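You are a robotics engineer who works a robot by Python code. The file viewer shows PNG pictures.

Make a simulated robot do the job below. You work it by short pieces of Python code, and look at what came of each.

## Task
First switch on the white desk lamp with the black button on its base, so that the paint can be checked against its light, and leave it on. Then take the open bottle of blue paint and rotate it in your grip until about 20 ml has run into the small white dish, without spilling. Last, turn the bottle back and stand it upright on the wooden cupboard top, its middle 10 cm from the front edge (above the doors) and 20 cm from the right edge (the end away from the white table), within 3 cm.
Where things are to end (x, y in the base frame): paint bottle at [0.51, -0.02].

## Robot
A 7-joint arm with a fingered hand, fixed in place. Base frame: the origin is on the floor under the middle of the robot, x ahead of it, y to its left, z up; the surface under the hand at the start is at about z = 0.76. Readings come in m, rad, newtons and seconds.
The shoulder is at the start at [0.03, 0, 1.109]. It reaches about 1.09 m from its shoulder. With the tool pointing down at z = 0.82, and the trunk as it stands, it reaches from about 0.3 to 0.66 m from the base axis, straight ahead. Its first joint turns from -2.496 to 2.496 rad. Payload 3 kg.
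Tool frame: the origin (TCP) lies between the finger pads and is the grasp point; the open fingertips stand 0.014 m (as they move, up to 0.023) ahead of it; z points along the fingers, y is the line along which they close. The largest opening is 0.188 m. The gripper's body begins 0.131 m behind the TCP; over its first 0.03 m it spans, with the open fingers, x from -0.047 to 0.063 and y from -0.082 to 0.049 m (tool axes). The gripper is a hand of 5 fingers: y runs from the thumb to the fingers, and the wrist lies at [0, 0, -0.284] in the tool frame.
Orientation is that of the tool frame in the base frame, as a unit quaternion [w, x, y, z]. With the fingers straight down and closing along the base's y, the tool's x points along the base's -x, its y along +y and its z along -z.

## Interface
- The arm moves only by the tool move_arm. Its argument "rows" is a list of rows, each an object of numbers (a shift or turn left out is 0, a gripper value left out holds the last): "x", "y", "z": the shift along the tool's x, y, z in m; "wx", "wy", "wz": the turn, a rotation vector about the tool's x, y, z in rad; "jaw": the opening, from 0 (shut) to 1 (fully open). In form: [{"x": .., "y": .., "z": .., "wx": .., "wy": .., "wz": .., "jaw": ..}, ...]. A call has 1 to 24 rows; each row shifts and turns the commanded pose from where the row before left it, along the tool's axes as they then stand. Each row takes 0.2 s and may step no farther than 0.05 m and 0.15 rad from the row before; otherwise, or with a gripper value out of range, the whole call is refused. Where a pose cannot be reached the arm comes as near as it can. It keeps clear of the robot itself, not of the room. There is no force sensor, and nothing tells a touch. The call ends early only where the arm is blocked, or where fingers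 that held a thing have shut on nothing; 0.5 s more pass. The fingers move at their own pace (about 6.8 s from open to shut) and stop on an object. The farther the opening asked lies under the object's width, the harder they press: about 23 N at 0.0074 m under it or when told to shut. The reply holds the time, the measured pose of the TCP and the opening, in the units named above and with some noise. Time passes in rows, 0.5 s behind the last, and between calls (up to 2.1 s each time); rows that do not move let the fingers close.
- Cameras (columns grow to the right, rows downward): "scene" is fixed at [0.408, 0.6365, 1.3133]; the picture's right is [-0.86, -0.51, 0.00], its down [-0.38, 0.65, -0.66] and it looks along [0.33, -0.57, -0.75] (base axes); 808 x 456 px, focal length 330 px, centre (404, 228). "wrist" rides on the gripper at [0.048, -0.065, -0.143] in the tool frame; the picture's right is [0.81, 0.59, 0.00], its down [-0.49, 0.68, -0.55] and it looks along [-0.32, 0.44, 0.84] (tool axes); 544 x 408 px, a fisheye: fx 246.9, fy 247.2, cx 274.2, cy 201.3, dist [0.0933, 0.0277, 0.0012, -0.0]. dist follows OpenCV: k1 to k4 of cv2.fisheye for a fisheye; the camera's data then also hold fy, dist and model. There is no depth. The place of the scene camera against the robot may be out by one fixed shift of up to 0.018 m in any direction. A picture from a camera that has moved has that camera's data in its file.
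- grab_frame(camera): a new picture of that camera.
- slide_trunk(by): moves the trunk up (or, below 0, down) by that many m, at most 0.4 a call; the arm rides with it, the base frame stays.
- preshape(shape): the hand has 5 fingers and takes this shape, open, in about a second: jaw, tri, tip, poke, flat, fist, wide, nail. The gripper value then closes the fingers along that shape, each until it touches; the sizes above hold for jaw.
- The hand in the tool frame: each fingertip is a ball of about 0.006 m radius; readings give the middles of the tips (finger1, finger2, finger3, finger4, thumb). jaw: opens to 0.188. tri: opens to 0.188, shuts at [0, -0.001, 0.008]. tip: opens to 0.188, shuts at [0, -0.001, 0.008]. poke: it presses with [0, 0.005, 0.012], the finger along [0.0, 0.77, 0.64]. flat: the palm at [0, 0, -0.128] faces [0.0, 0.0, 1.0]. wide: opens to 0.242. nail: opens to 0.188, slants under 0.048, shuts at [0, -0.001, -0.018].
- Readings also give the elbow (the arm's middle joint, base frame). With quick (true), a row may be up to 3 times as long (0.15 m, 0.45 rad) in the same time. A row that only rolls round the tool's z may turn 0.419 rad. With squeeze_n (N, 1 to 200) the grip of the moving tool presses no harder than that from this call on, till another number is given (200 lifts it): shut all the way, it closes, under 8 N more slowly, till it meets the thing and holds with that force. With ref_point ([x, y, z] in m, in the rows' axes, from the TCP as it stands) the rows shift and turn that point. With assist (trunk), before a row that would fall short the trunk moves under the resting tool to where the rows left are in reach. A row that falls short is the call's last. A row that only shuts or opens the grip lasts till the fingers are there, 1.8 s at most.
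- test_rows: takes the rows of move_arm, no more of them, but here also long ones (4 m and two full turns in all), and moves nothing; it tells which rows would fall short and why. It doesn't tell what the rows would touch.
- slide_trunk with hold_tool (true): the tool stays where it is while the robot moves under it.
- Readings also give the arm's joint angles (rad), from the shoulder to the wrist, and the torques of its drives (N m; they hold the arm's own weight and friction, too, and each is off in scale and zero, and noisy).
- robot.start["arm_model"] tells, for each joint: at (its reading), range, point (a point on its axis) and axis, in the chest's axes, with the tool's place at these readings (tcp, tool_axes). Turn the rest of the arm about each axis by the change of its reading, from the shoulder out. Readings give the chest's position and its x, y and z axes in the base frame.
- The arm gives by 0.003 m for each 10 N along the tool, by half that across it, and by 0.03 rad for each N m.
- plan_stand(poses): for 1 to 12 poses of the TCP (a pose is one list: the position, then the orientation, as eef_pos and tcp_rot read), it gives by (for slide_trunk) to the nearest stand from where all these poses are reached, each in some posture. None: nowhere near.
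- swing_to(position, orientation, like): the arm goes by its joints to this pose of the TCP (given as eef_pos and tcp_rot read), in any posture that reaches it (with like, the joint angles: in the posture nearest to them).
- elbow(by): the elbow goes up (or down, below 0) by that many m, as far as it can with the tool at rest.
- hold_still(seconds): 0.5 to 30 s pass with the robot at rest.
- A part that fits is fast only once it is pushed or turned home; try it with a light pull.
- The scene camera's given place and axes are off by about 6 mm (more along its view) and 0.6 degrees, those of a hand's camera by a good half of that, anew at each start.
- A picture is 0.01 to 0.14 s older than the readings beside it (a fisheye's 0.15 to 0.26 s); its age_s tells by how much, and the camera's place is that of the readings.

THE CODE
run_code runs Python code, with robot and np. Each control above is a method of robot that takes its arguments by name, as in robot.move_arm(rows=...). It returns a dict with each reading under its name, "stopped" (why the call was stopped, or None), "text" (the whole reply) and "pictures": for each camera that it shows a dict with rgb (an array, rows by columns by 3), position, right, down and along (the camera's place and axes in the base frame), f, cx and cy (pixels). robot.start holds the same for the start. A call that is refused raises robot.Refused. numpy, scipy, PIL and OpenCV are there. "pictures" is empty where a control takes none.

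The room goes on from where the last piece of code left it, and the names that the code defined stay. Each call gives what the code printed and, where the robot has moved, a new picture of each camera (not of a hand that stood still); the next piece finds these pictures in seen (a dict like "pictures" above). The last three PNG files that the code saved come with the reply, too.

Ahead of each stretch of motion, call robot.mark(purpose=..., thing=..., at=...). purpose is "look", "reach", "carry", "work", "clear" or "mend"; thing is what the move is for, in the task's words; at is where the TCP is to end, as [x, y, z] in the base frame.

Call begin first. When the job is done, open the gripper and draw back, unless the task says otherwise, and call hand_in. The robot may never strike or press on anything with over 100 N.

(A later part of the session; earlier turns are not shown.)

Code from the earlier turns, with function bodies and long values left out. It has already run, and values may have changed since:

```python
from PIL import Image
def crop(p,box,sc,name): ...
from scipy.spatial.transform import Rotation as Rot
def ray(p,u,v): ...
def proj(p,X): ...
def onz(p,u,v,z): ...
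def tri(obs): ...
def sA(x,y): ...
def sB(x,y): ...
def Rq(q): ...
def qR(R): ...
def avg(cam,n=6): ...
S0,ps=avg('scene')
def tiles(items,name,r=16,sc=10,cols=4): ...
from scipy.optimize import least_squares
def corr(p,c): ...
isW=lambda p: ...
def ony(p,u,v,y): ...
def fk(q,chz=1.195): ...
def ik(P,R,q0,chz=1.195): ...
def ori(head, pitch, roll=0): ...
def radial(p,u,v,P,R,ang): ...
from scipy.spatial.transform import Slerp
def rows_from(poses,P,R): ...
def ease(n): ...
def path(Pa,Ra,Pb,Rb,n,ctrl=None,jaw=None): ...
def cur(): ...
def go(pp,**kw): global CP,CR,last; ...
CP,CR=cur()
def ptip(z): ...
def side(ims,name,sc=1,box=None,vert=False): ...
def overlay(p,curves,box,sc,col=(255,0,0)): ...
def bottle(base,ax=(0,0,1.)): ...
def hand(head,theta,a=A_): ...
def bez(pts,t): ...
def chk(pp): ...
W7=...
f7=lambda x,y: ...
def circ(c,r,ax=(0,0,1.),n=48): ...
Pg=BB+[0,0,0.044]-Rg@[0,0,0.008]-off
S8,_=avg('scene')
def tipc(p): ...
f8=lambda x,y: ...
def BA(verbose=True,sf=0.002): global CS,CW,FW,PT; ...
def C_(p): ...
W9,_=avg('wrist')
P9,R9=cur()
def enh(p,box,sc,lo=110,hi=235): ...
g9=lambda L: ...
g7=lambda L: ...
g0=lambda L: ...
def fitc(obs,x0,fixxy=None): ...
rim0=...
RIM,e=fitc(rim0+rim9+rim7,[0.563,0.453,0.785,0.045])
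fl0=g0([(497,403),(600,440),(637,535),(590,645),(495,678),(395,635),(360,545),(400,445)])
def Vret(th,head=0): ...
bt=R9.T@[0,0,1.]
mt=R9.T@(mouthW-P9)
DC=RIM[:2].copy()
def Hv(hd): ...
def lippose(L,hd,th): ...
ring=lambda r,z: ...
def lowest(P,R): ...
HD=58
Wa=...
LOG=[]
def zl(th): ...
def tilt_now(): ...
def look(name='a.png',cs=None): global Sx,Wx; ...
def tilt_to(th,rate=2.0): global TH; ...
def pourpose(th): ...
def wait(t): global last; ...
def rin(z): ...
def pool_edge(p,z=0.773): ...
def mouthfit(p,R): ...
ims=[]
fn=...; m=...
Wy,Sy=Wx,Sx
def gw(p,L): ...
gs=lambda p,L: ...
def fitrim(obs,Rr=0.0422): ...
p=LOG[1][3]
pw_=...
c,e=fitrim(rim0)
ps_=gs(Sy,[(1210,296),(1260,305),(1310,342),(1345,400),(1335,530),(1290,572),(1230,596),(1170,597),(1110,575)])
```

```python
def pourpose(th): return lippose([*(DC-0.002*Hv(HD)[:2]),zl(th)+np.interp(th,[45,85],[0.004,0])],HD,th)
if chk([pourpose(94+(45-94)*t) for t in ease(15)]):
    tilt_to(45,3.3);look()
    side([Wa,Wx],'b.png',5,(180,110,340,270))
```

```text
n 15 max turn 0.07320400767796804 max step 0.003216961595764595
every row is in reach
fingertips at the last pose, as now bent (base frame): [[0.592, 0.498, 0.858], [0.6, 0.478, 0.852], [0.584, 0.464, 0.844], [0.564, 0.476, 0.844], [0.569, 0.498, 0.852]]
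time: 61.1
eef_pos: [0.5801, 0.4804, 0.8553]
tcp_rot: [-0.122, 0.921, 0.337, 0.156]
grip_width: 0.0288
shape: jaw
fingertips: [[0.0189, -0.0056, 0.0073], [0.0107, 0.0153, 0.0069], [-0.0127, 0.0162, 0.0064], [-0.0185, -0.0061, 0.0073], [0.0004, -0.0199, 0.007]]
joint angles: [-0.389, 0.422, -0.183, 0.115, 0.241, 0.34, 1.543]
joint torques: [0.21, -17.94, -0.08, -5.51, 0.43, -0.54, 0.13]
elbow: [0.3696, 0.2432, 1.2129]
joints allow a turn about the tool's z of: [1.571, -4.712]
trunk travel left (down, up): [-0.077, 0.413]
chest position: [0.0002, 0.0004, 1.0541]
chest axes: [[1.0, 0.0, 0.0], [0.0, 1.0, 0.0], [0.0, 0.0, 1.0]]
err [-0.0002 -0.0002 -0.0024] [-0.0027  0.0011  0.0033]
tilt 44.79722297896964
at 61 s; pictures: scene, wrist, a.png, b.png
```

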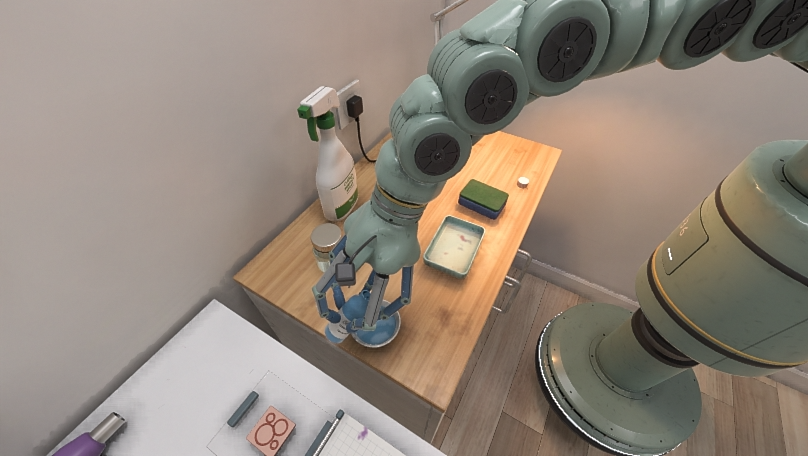

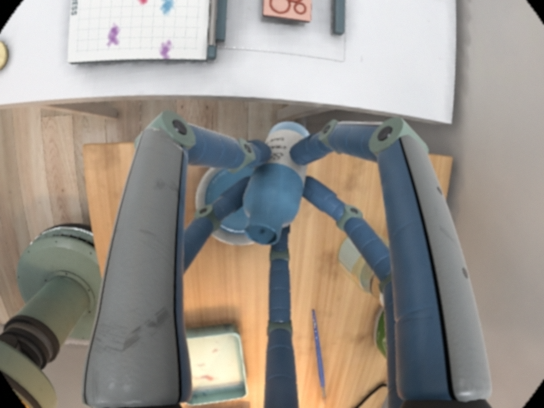

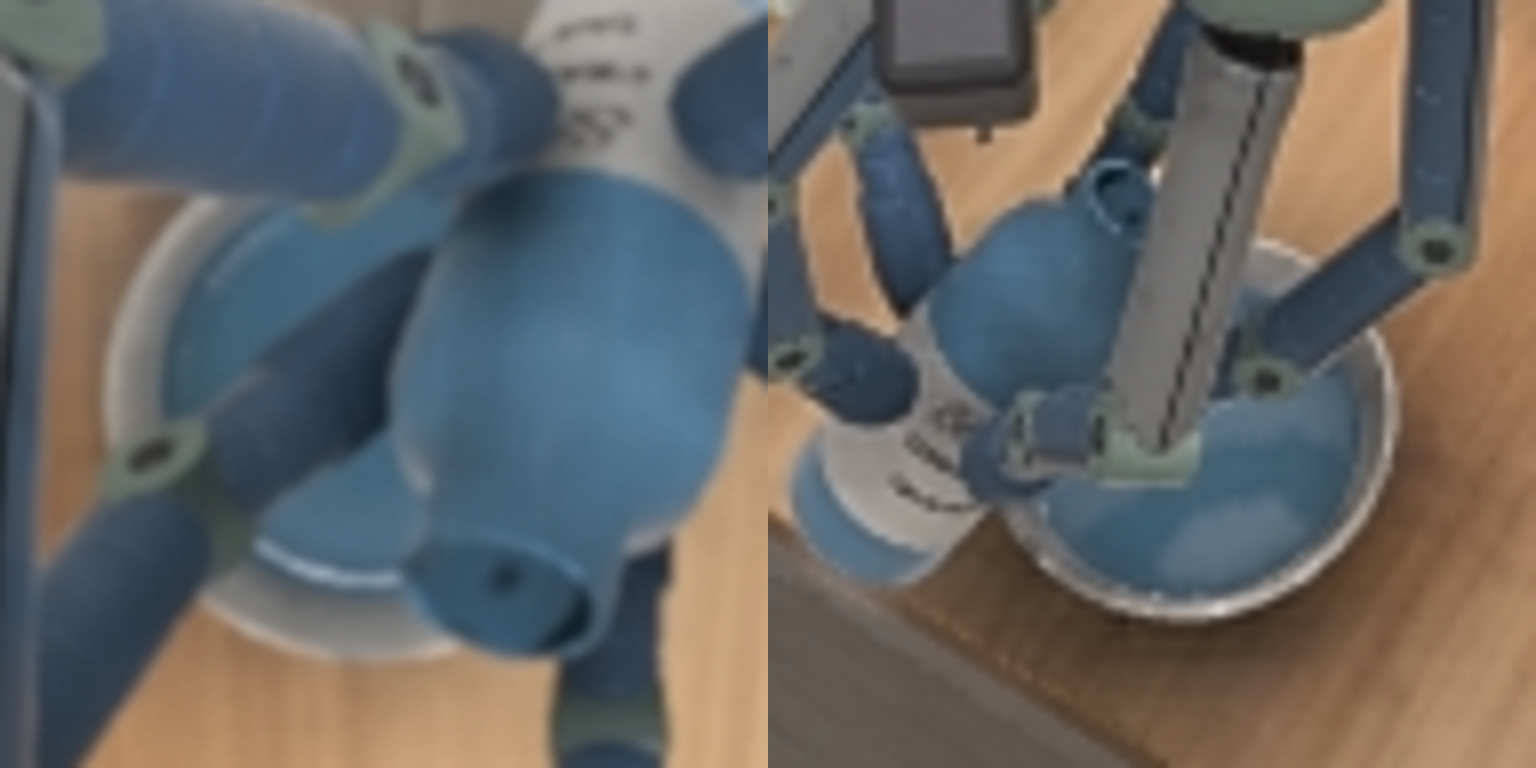

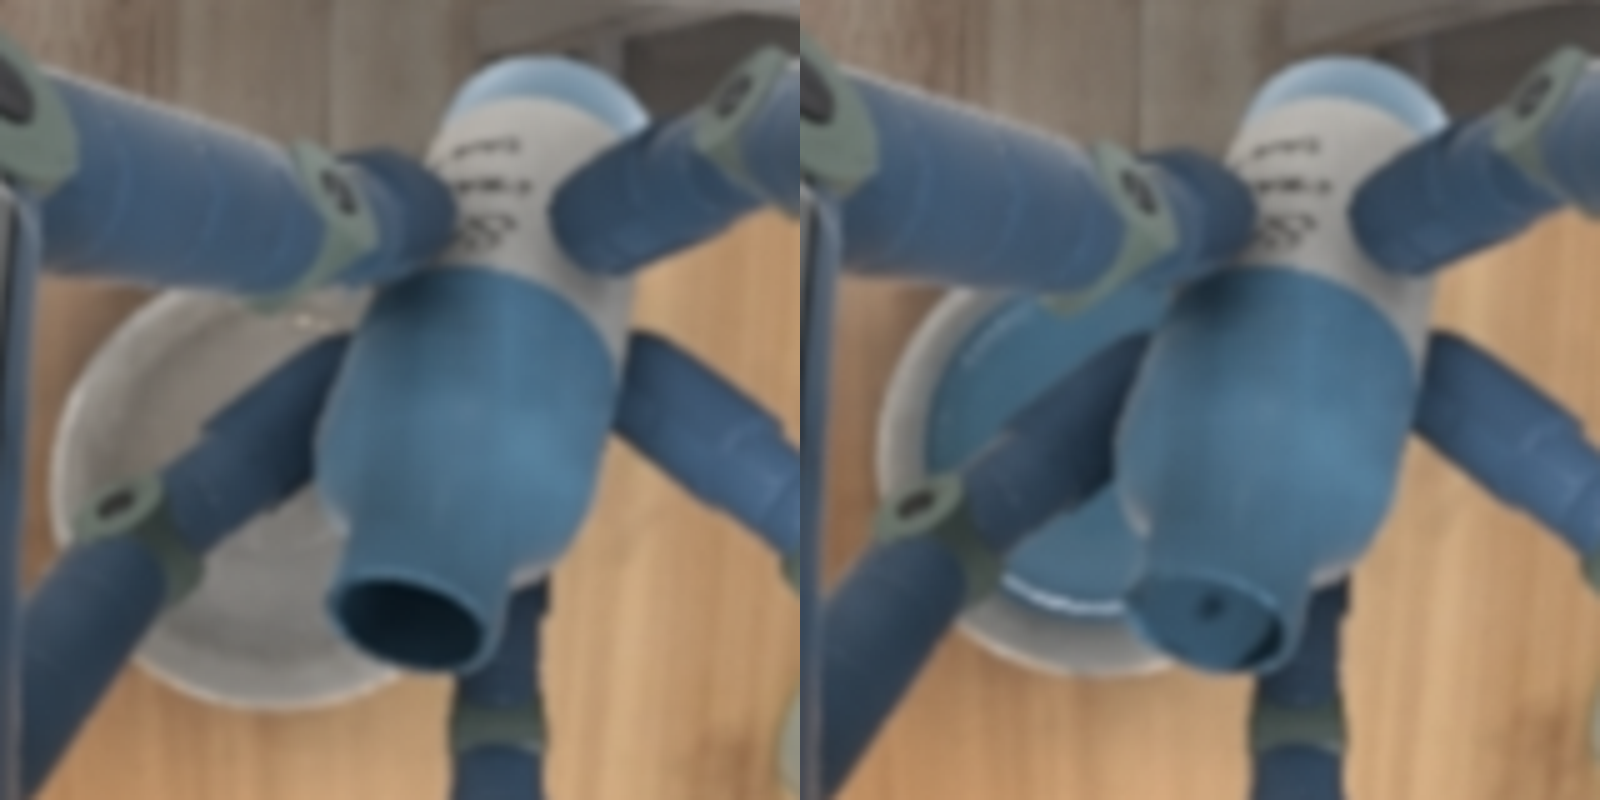

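```python
pw2=gw(Wx,[(265,207),(200,265),(170,330),(165,400),(270,562),(330,585),(390,587)]);ps2=gs(Sx,[(1358,400),(1358,470),(1325,545),(1260,590),(1180,599),(1100,573),(1050,525),(1265,290)])
rw2=gw(Wx,[(195,200),(130,290),(105,380),(108,460),(200,608),(280,650),(370,662),(450,650)])
c,e=fitrim(rw2);print(c,fitc(pw2,[0,0,0.777,0.033],c[:2]))
c,e=fitrim(rim0);print(c,fitc(ps2,[0,0,0.777,0.033],c[:2]))
Sc=C_(S0)
print('joint',tri([(Sc,437,17.5),(C_(W7),219,381)]),'button',tri([(Sc,460.5,119.5),(C_(W7),217,279.5)]))
crop(W7,(170,255,290,408),6,'a.png')
for nm,a,b in [('before',(492.5,31),(576,15)),('now',(506.5,29),(589.5,11))]:
    oa,da=ray(Sc,*a);ob,db=ray(Sc,*b);dm=(da+db)/np.linalg.norm(da+db);ha=np.arccos(da@db)/2
    for rad in (0.07,0.075): print(nm,rad,oa+dm*rad/np.sin(ha))
print('base before',onz(Sc,438.4,122,0.785),'now',onz(Sc,441.5,121,0.785),'button',onz(Sc,457.7,121.3,0.785),onz(Sc,460.5,119.5,0.785))
side([S0,S8],'b.png',8,(400,95,480,150))
Rpl=hand(95,0);baset=mt-0.09*bt
Ppl=np.array([0.51,-0.02,0])-Rpl@baset;Ppl[2]=Pg[2];print(Ppl)
Pup=Ppl+[0,0.002,0.022]
n=24;pp=[]
for t in ease(n):
    a=min(t/0.6,1);a=np.sin(a*np.pi/2)
    pp.append((bez([CP,[0.50,0.36,0.885],[0.50,0.05,0.90],Pup+[0,0.002,0.055],Pup],t),hand(HD+(95-HD)*a,45*(1-a))))
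print([np.round(p+R@baset,3).tolist() for p,R in pp])
chk(pp)
```

```text
[0.5626 0.4488 0.7837] (array([0.5626, 0.4488, 0.7706, 0.034 ]), 0.00036)
[0.564  0.452  0.7841] (array([0.564 , 0.452 , 0.7745, 0.0349]), 0.00065)
joint (array([ 0.7805, -0.1638,  1.0333]), [0.0004, 0.0004]) button (array([ 0.6975, -0.1982,  0.7767]), [0.0015, 0.0015])
before 0.07 [ 0.5405 -0.0623  1.0861]
before 0.075 [ 0.5504 -0.1121  1.0713]
now 0.07 [ 0.5238 -0.0931  1.0853]
now 0.075 [ 0.5325 -0.145   1.0705]
base before [ 0.7423 -0.1396  0.785 ] now [ 0.737  -0.1487  0.785 ] button [ 0.6966 -0.1706  0.785 ] [ 0.6936 -0.1834  0.785 ]
[ 0.5096 -0.0179  0.8155]
[[0.59, 0.498, 0.82], [0.58, 0.481, 0.821], [0.569, 0.461, 0.822], [0.558, 0.435, 0.824], [0.548, 0.405, 0.825], [0.538, 0.371, 0.827], [0.529, 0.333, 0.829], [0.522, 0.292, 0.831], [0.517, 0.251, 0.833], [0.513, 0.21, 0.834], [0.51, 0.17, 0.835], [0.508, 0.134, 0.836], [0.507, 0.101, 0.835], [0.507, 0.073, 0.833], [0.507, 0.049, 0.831], [0.507, 0.03, 0.828], [0.508, 0.014, 0.823], [0.508, 0.003, 0.818], [0.509, -0.005, 0.813], [0.509, -0.011, 0.807], [0.51, -0.015, 0.801], [0.51, -0.017, 0.796], [0.51, -0.018, 0.79], [0.51, -0.018, 0.785]]
n 24 max turn 0.10116865586151237 max step 0.03830404178685285
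every row is in reach
fingertips at the last pose, as now bent (base frame): [[0.508, 0.0, 0.822], [0.527, -0.012, 0.827], [0.523, -0.033, 0.836], [0.5, -0.035, 0.836], [0.49, -0.015, 0.827]]
at 62 s; pictures: scene, wrist, a.png, b.png
```

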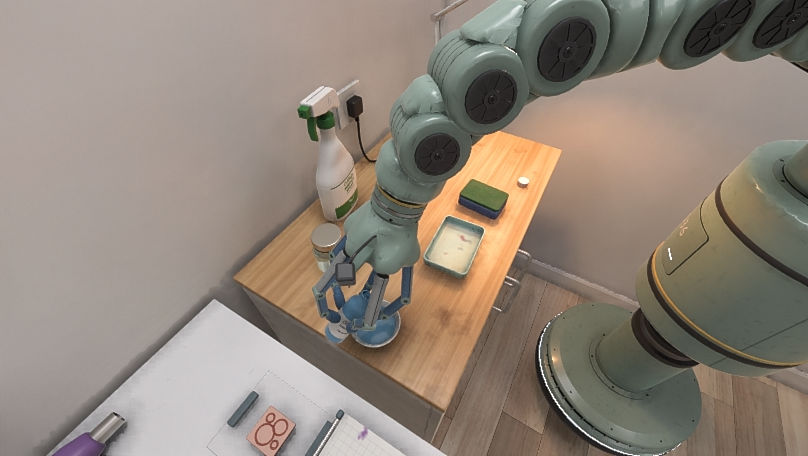

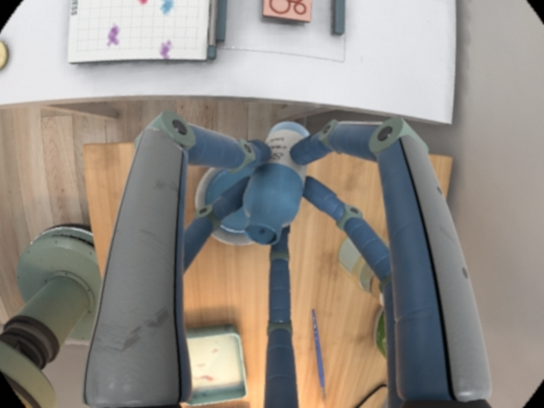

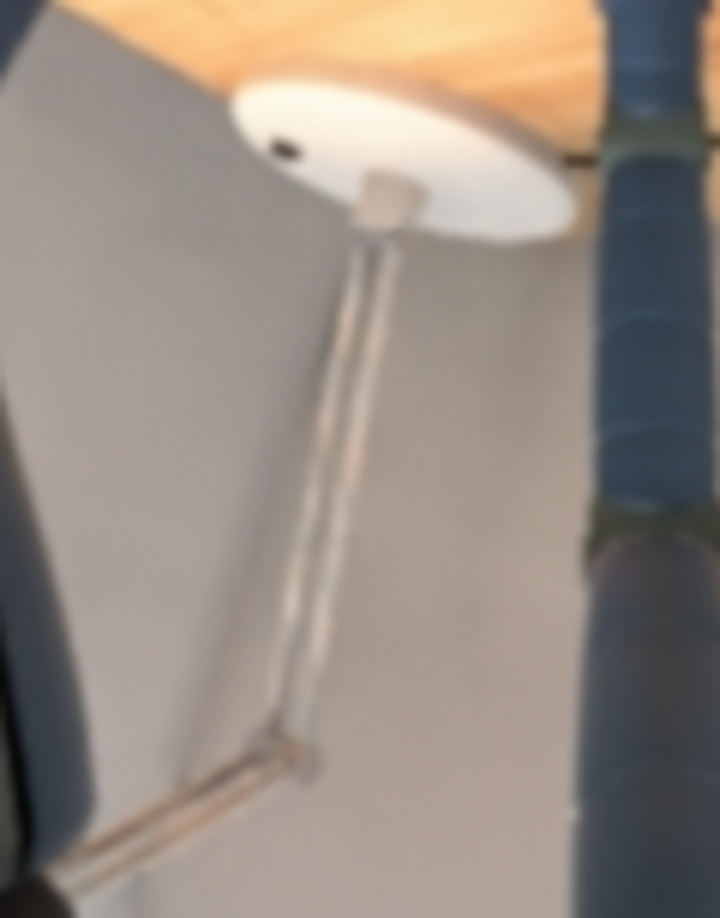

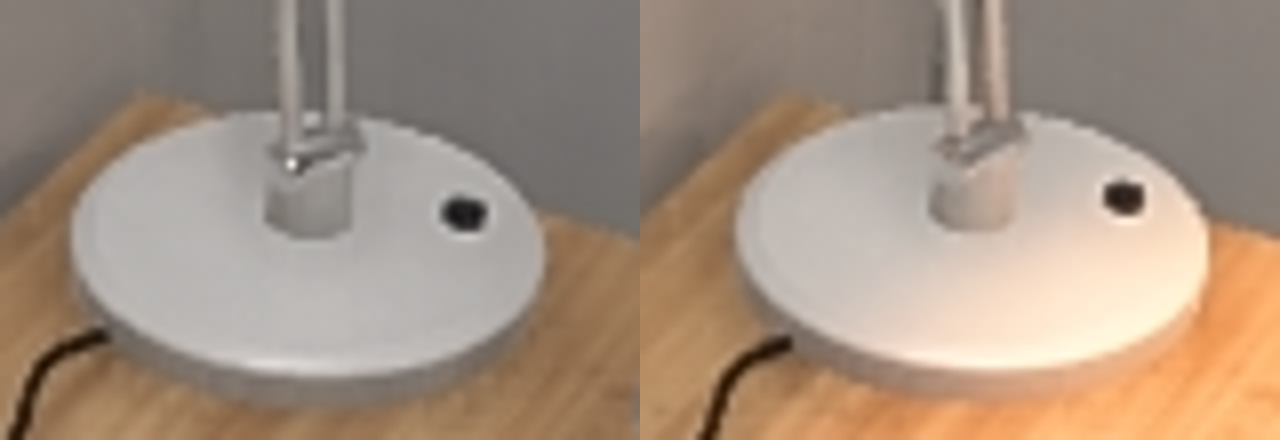

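```python
robot.mark(purpose='carry',thing='open bottle of blue paint',at=Ppl.tolist())
go(pp)
Sb,_=avg('scene');Wb,_=avg('wrist')
P,R=cur();print('base',P+R@baset,'axis',R@bt,'pick z',P9[2])
side([W9,Wb],'b.png',5,(200,100,350,260))
```

```text
time: 67.1
eef_pos: [0.5095, -0.0172, 0.8359]
tcp_rot: [0.158, 0.769, 0.611, -0.106]
grip_width: 0.0288
shape: jaw
fingertips: [[0.0189, -0.0056, 0.0073], [0.0107, 0.0153, 0.0069], [-0.0127, 0.0162, 0.0064], [-0.0185, -0.0061, 0.0073], [0.0004, -0.0199, 0.007]]
joint angles: [-0.028, 0.264, -0.225, 0.377, -0.075, 0.298, 0.62]
joint torques: [0.16, -14.75, 0.34, -3.25, -0.52, 0.0, 0.08]
elbow: [0.3581, 0.1048, 1.2808]
joints allow a turn about the tool's z of: [2.443, -3.84]
trunk travel left (down, up): [-0.077, 0.413]
chest position: [0.0002, 0.0004, 1.0541]
chest axes: [[1.0, 0.0, 0.0], [0.0, 1.0, 0.0], [0.0, 0.0, 1.0]]
err [-0.0001 -0.0013 -0.0016] [ 0.0011  0.0022 -0.0015]
base [ 0.5098 -0.0192  0.7837] axis [ 0.0053 -0.0002  1.    ] pick z 0.8142
at 67 s; pictures: scene, wrist, b.png
```

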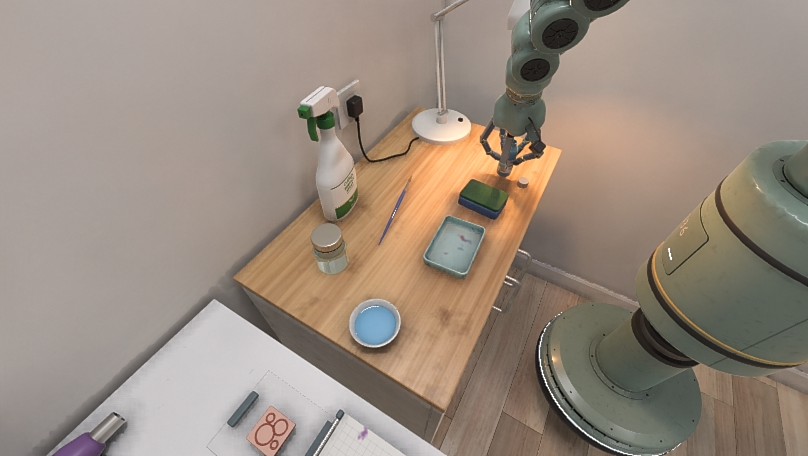

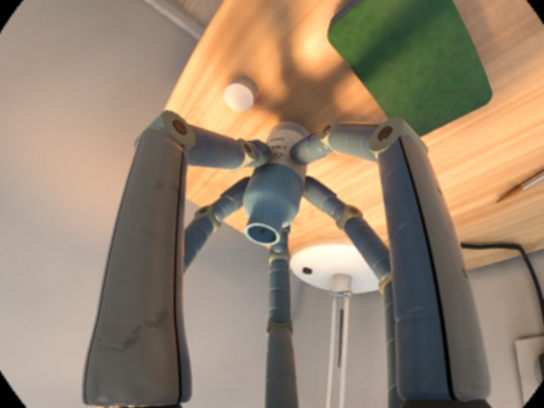

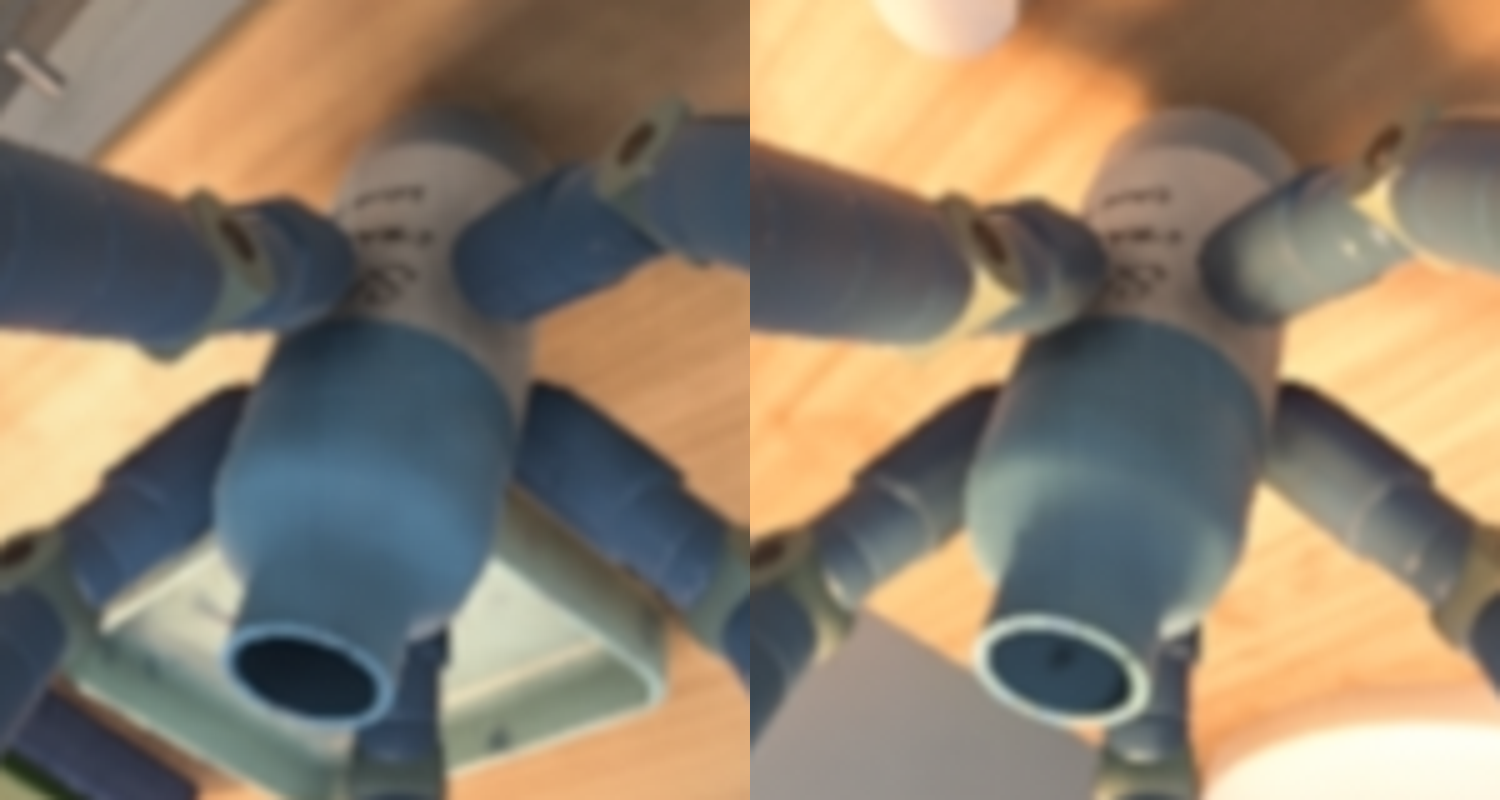

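```python
pe=pool_edge(Sb,0.776)
c,e=fitrim(rim0);print(c,fitc([(Sb,*uv) for a,r,uv in pe],[0,0,0.777,0.033],c[:2]))
side([S0,Sb],'a.png',11,(340,288,410,358))
Pd=CP+[0,0,-0.0225]
robot.mark(purpose='carry',thing='open bottle of blue paint',at=Pd.tolist())
go([(CP+[0,0,-d],CR) for d in (0.006,0.012,0.017,0.0205,0.0225)])
```

```text
[0.564  0.452  0.7841] (array([0.564 , 0.452 , 0.7739, 0.0338]), 0.00075)
time: 68.4
eef_pos: [0.5082, -0.0163, 0.8141]
tcp_rot: [0.158, 0.768, 0.611, -0.105]
grip_width: 0.0288
shape: jaw
fingertips: [[0.0189, -0.0056, 0.0073], [0.0107, 0.0153, 0.0069], [-0.0127, 0.0162, 0.0064], [-0.0185, -0.0061, 0.0073], [0.0004, -0.0199, 0.007]]
joint angles: [-0.021, 0.278, -0.239, 0.379, -0.073, 0.283, 0.646]
joint torques: [-0.02, -12.56, 0.57, -1.7, -0.24, -0.23, 0.1]
elbow: [0.3685, 0.1077, 1.2665]
joints allow a turn about the tool's z of: [2.443, -3.84]
trunk travel left (down, up): [-0.077, 0.413]
chest position: [0.0002, 0.0004, 1.0541]
chest axes: [[1.0, 0.0, 0.0], [0.0, 1.0, 0.0], [0.0, 0.0, 1.0]]
err [-0.0014 -0.0004 -0.0009] [0.002  0.0009 0.    ]
at 68 s; pictures: scene, wrist, a.png
```

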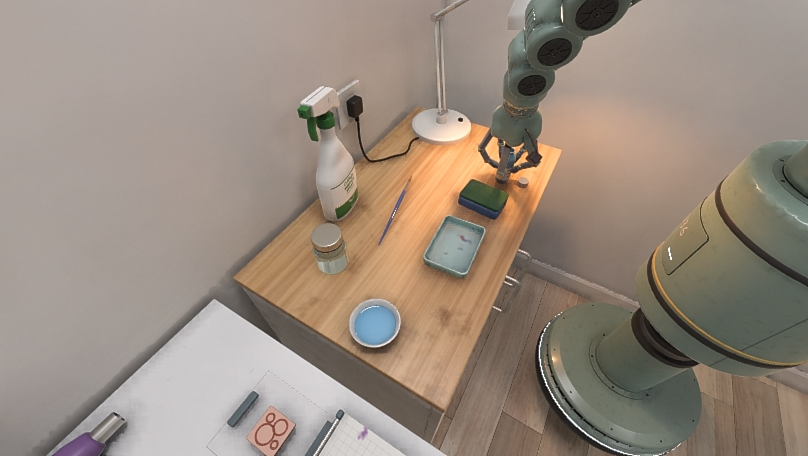

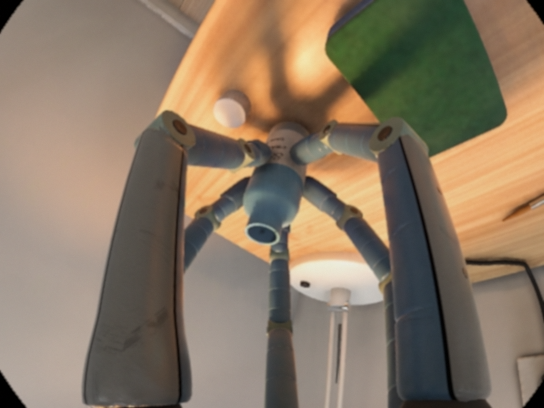

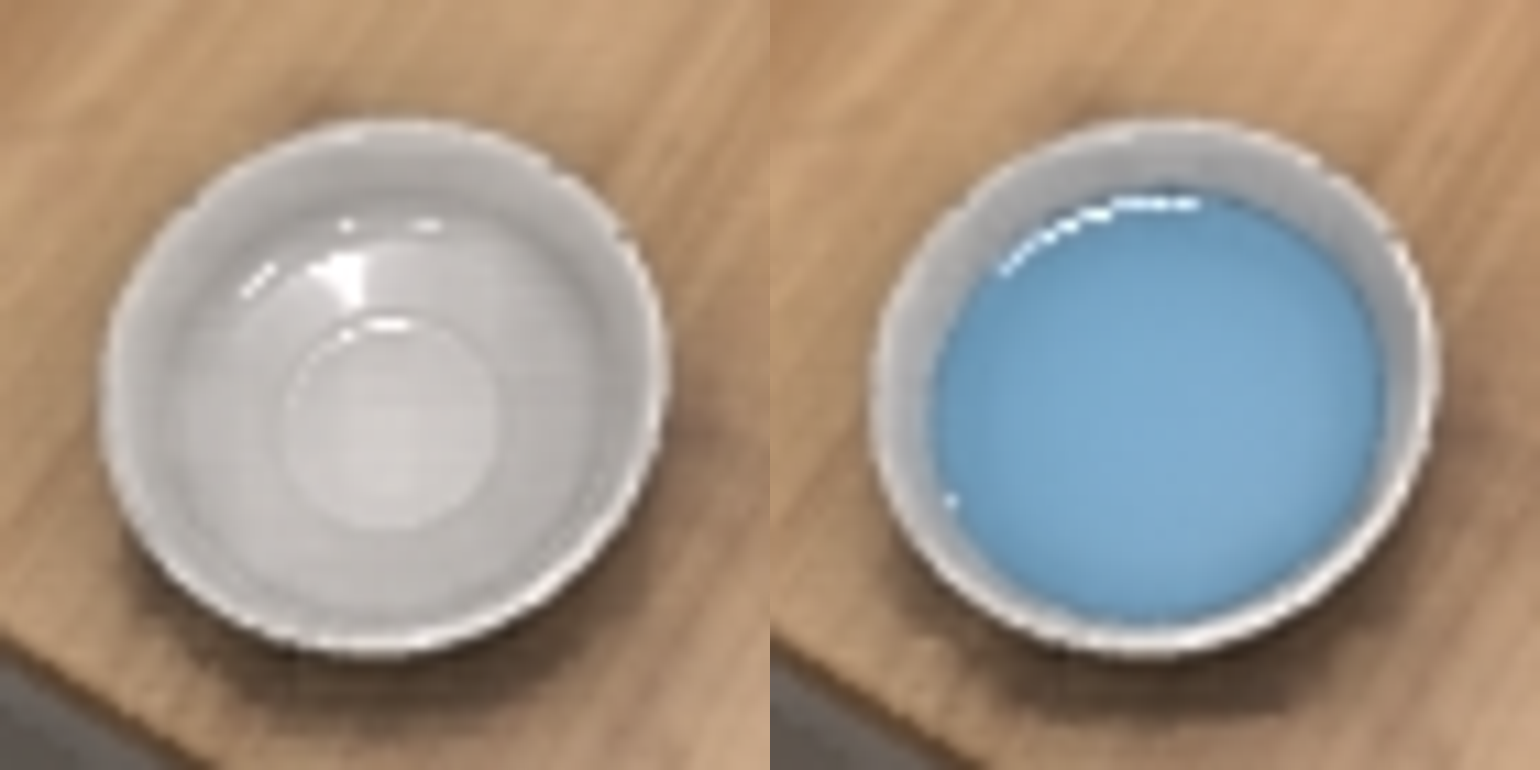

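```python
Pe=np.array([0.47,0.12,0.93]);Re=ori(95,98,-72)
robot.mark(purpose='clear',thing='open bottle of blue paint',at=Pe.tolist())
go([(CP,CR,0.33)])
P_,R_=CP,CR
up=[(P_+[0,0.1*d,d],R_,0.5) for d in (0.008,0.022,0.04,0.058,0.076)]
sl=Slerp([0,1],Rot.from_matrix([R_,Re]))
aw=[(bez([up[-1][0],up[-1][0]+[0,0.01,0.04],Pe],t),sl(t).as_matrix(),0.7) for t in (0.18,0.35,0.5,0.64,0.77,0.88,0.96,1.0)]
if chk(up+aw): go(up+aw)
Sf,_=avg('scene');Wf,_=avg('wrist')
tb=np.array([0.51,-0.02,0.762]);u,v=proj(C_(Wf),tb+[0,0,0.045]).astype(int)
side([overlay(Sf,bottle(tb),(460,115,550,205),8),overlay(Wf,bottle(tb),(u-45,v-45,u+45,v+45),8)],'a.png')
side([S0,Sf],'b.png',2,(220,60,580,430))
```

```text
time: 69.7
eef_pos: [0.5082, -0.0163, 0.8143]
tcp_rot: [0.16, 0.767, 0.612, -0.104]
grip_width: 0.0601
shape: jaw
fingertips: [[0.0351, -0.0105, 0.0069], [0.0213, 0.0298, 0.0082], [-0.021, 0.0297, 0.0078], [-0.0357, -0.0115, 0.0084], [-0.0001, -0.0377, 0.008]]
joint angles: [-0.021, 0.278, -0.237, 0.379, -0.072, 0.281, 0.646]
joint torques: [0.07, -13.9, 0.49, -2.48, -0.41, 0.22, 0.07]
elbow: [0.3685, 0.1077, 1.2665]
joints allow a turn about the tool's z of: [2.443, -3.84]
trunk travel left (down, up): [-0.077, 0.413]
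chest position: [0.0002, 0.0004, 1.0541]
chest axes: [[1.0, 0.0, 0.0], [0.0, 1.0, 0.0], [0.0, 0.0, 1.0]]
err [-0.0014 -0.0004 -0.0007] [ 0.     -0.0026  0.0035]
n 13 max turn 0.04398229715025707 max step 0.023775160503867444
every row is in reach
fingertips at the last pose, as now bent (base frame): [[0.467, 0.155, 0.917], [0.504, 0.133, 0.919], [0.495, 0.092, 0.925], [0.45, 0.087, 0.925], [0.434, 0.127, 0.919]]
time: 72.8
eef_pos: [0.4709, 0.1203, 0.9265]
tcp_rot: [0.058, 0.779, 0.623, -0.039]
grip_width: 0.1278
shape: jaw
fingertips: [[0.0679, -0.0224, 0.0082], [0.0414, 0.0581, 0.0075], [-0.0416, 0.0583, 0.0082], [-0.0679, -0.0216, 0.0081], [-0.0006, -0.0721, 0.0086]]
joint angles: [-0.241, 0.19, -0.127, 0.367, 0.087, 0.377, 0.562]
joint torques: [-0.05, -12.75, -0.23, -3.36, -0.14, -0.06, 0.06]
elbow: [0.3011, 0.1251, 1.3632]
joints allow a turn about the tool's z of: [2.618, -3.84]
trunk travel left (down, up): [-0.077, 0.413]
chest position: [0.0002, 0.0003, 1.0541]
chest axes: [[1.0, 0.0, 0.0], [0.0, 1.0, 0.0001], [0.0, -0.0001, 1.0]]
err [ 0.0009  0.0003 -0.0035] [-0.0004  0.0014  0.0052]
at 73 s; pictures: scene, wrist, a.png, b.png
```

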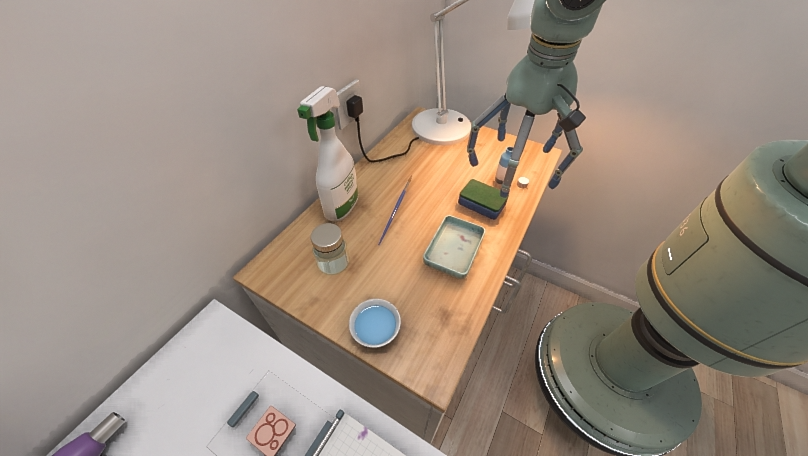

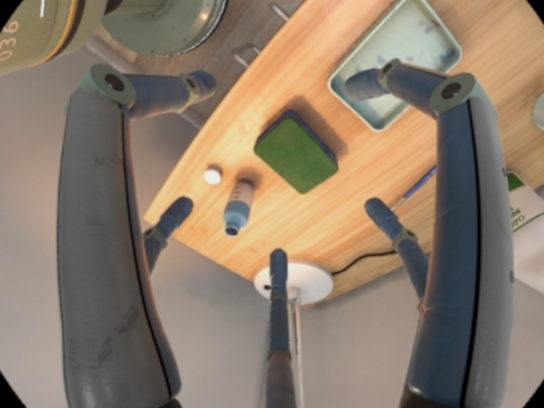

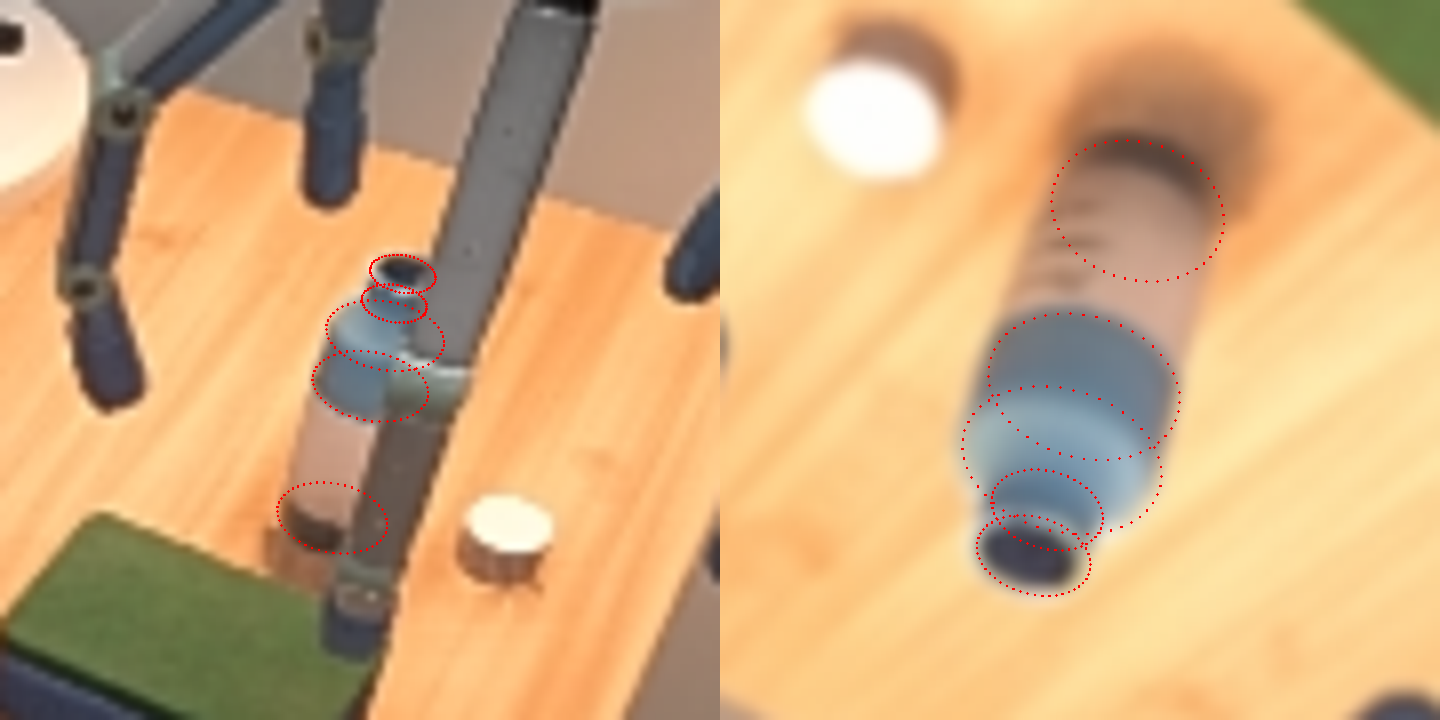

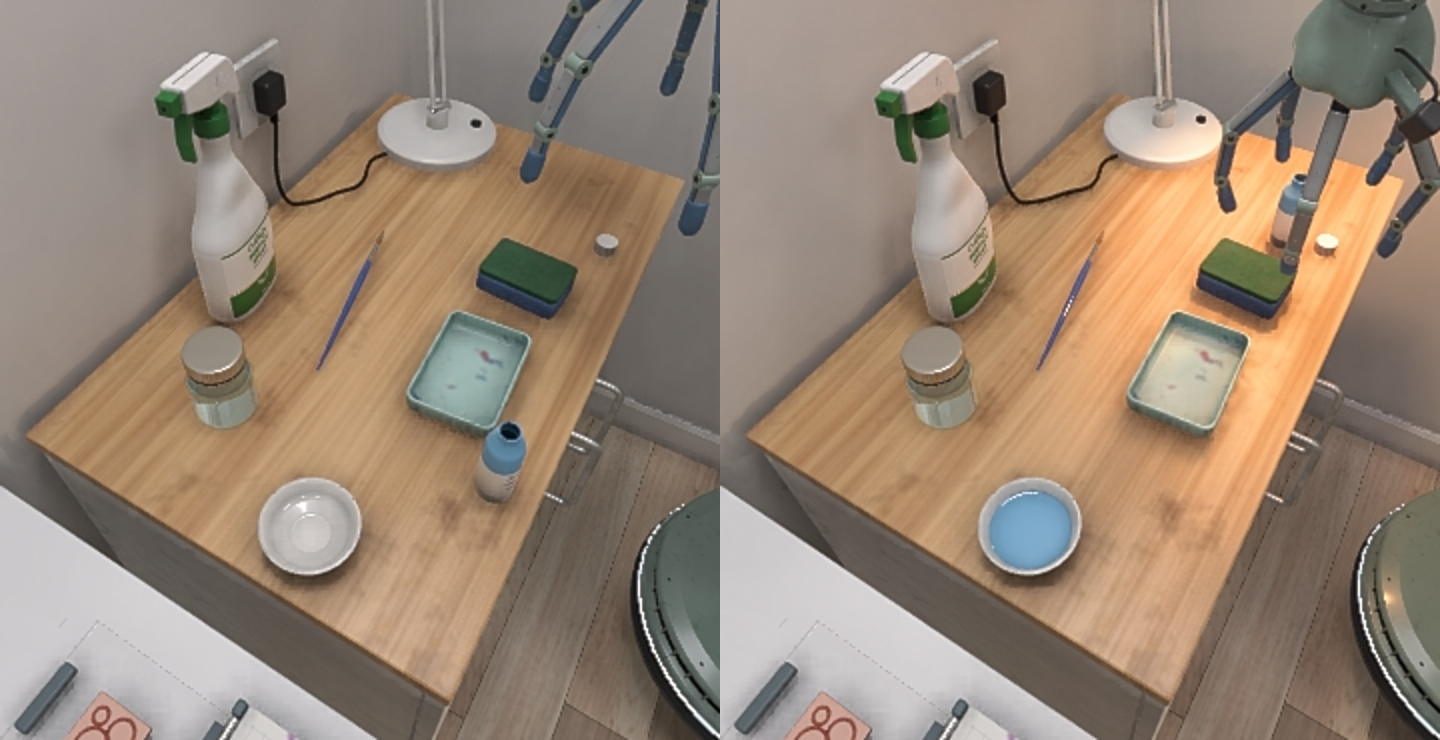

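Request:
hand_in()

```text
Handed in.
```

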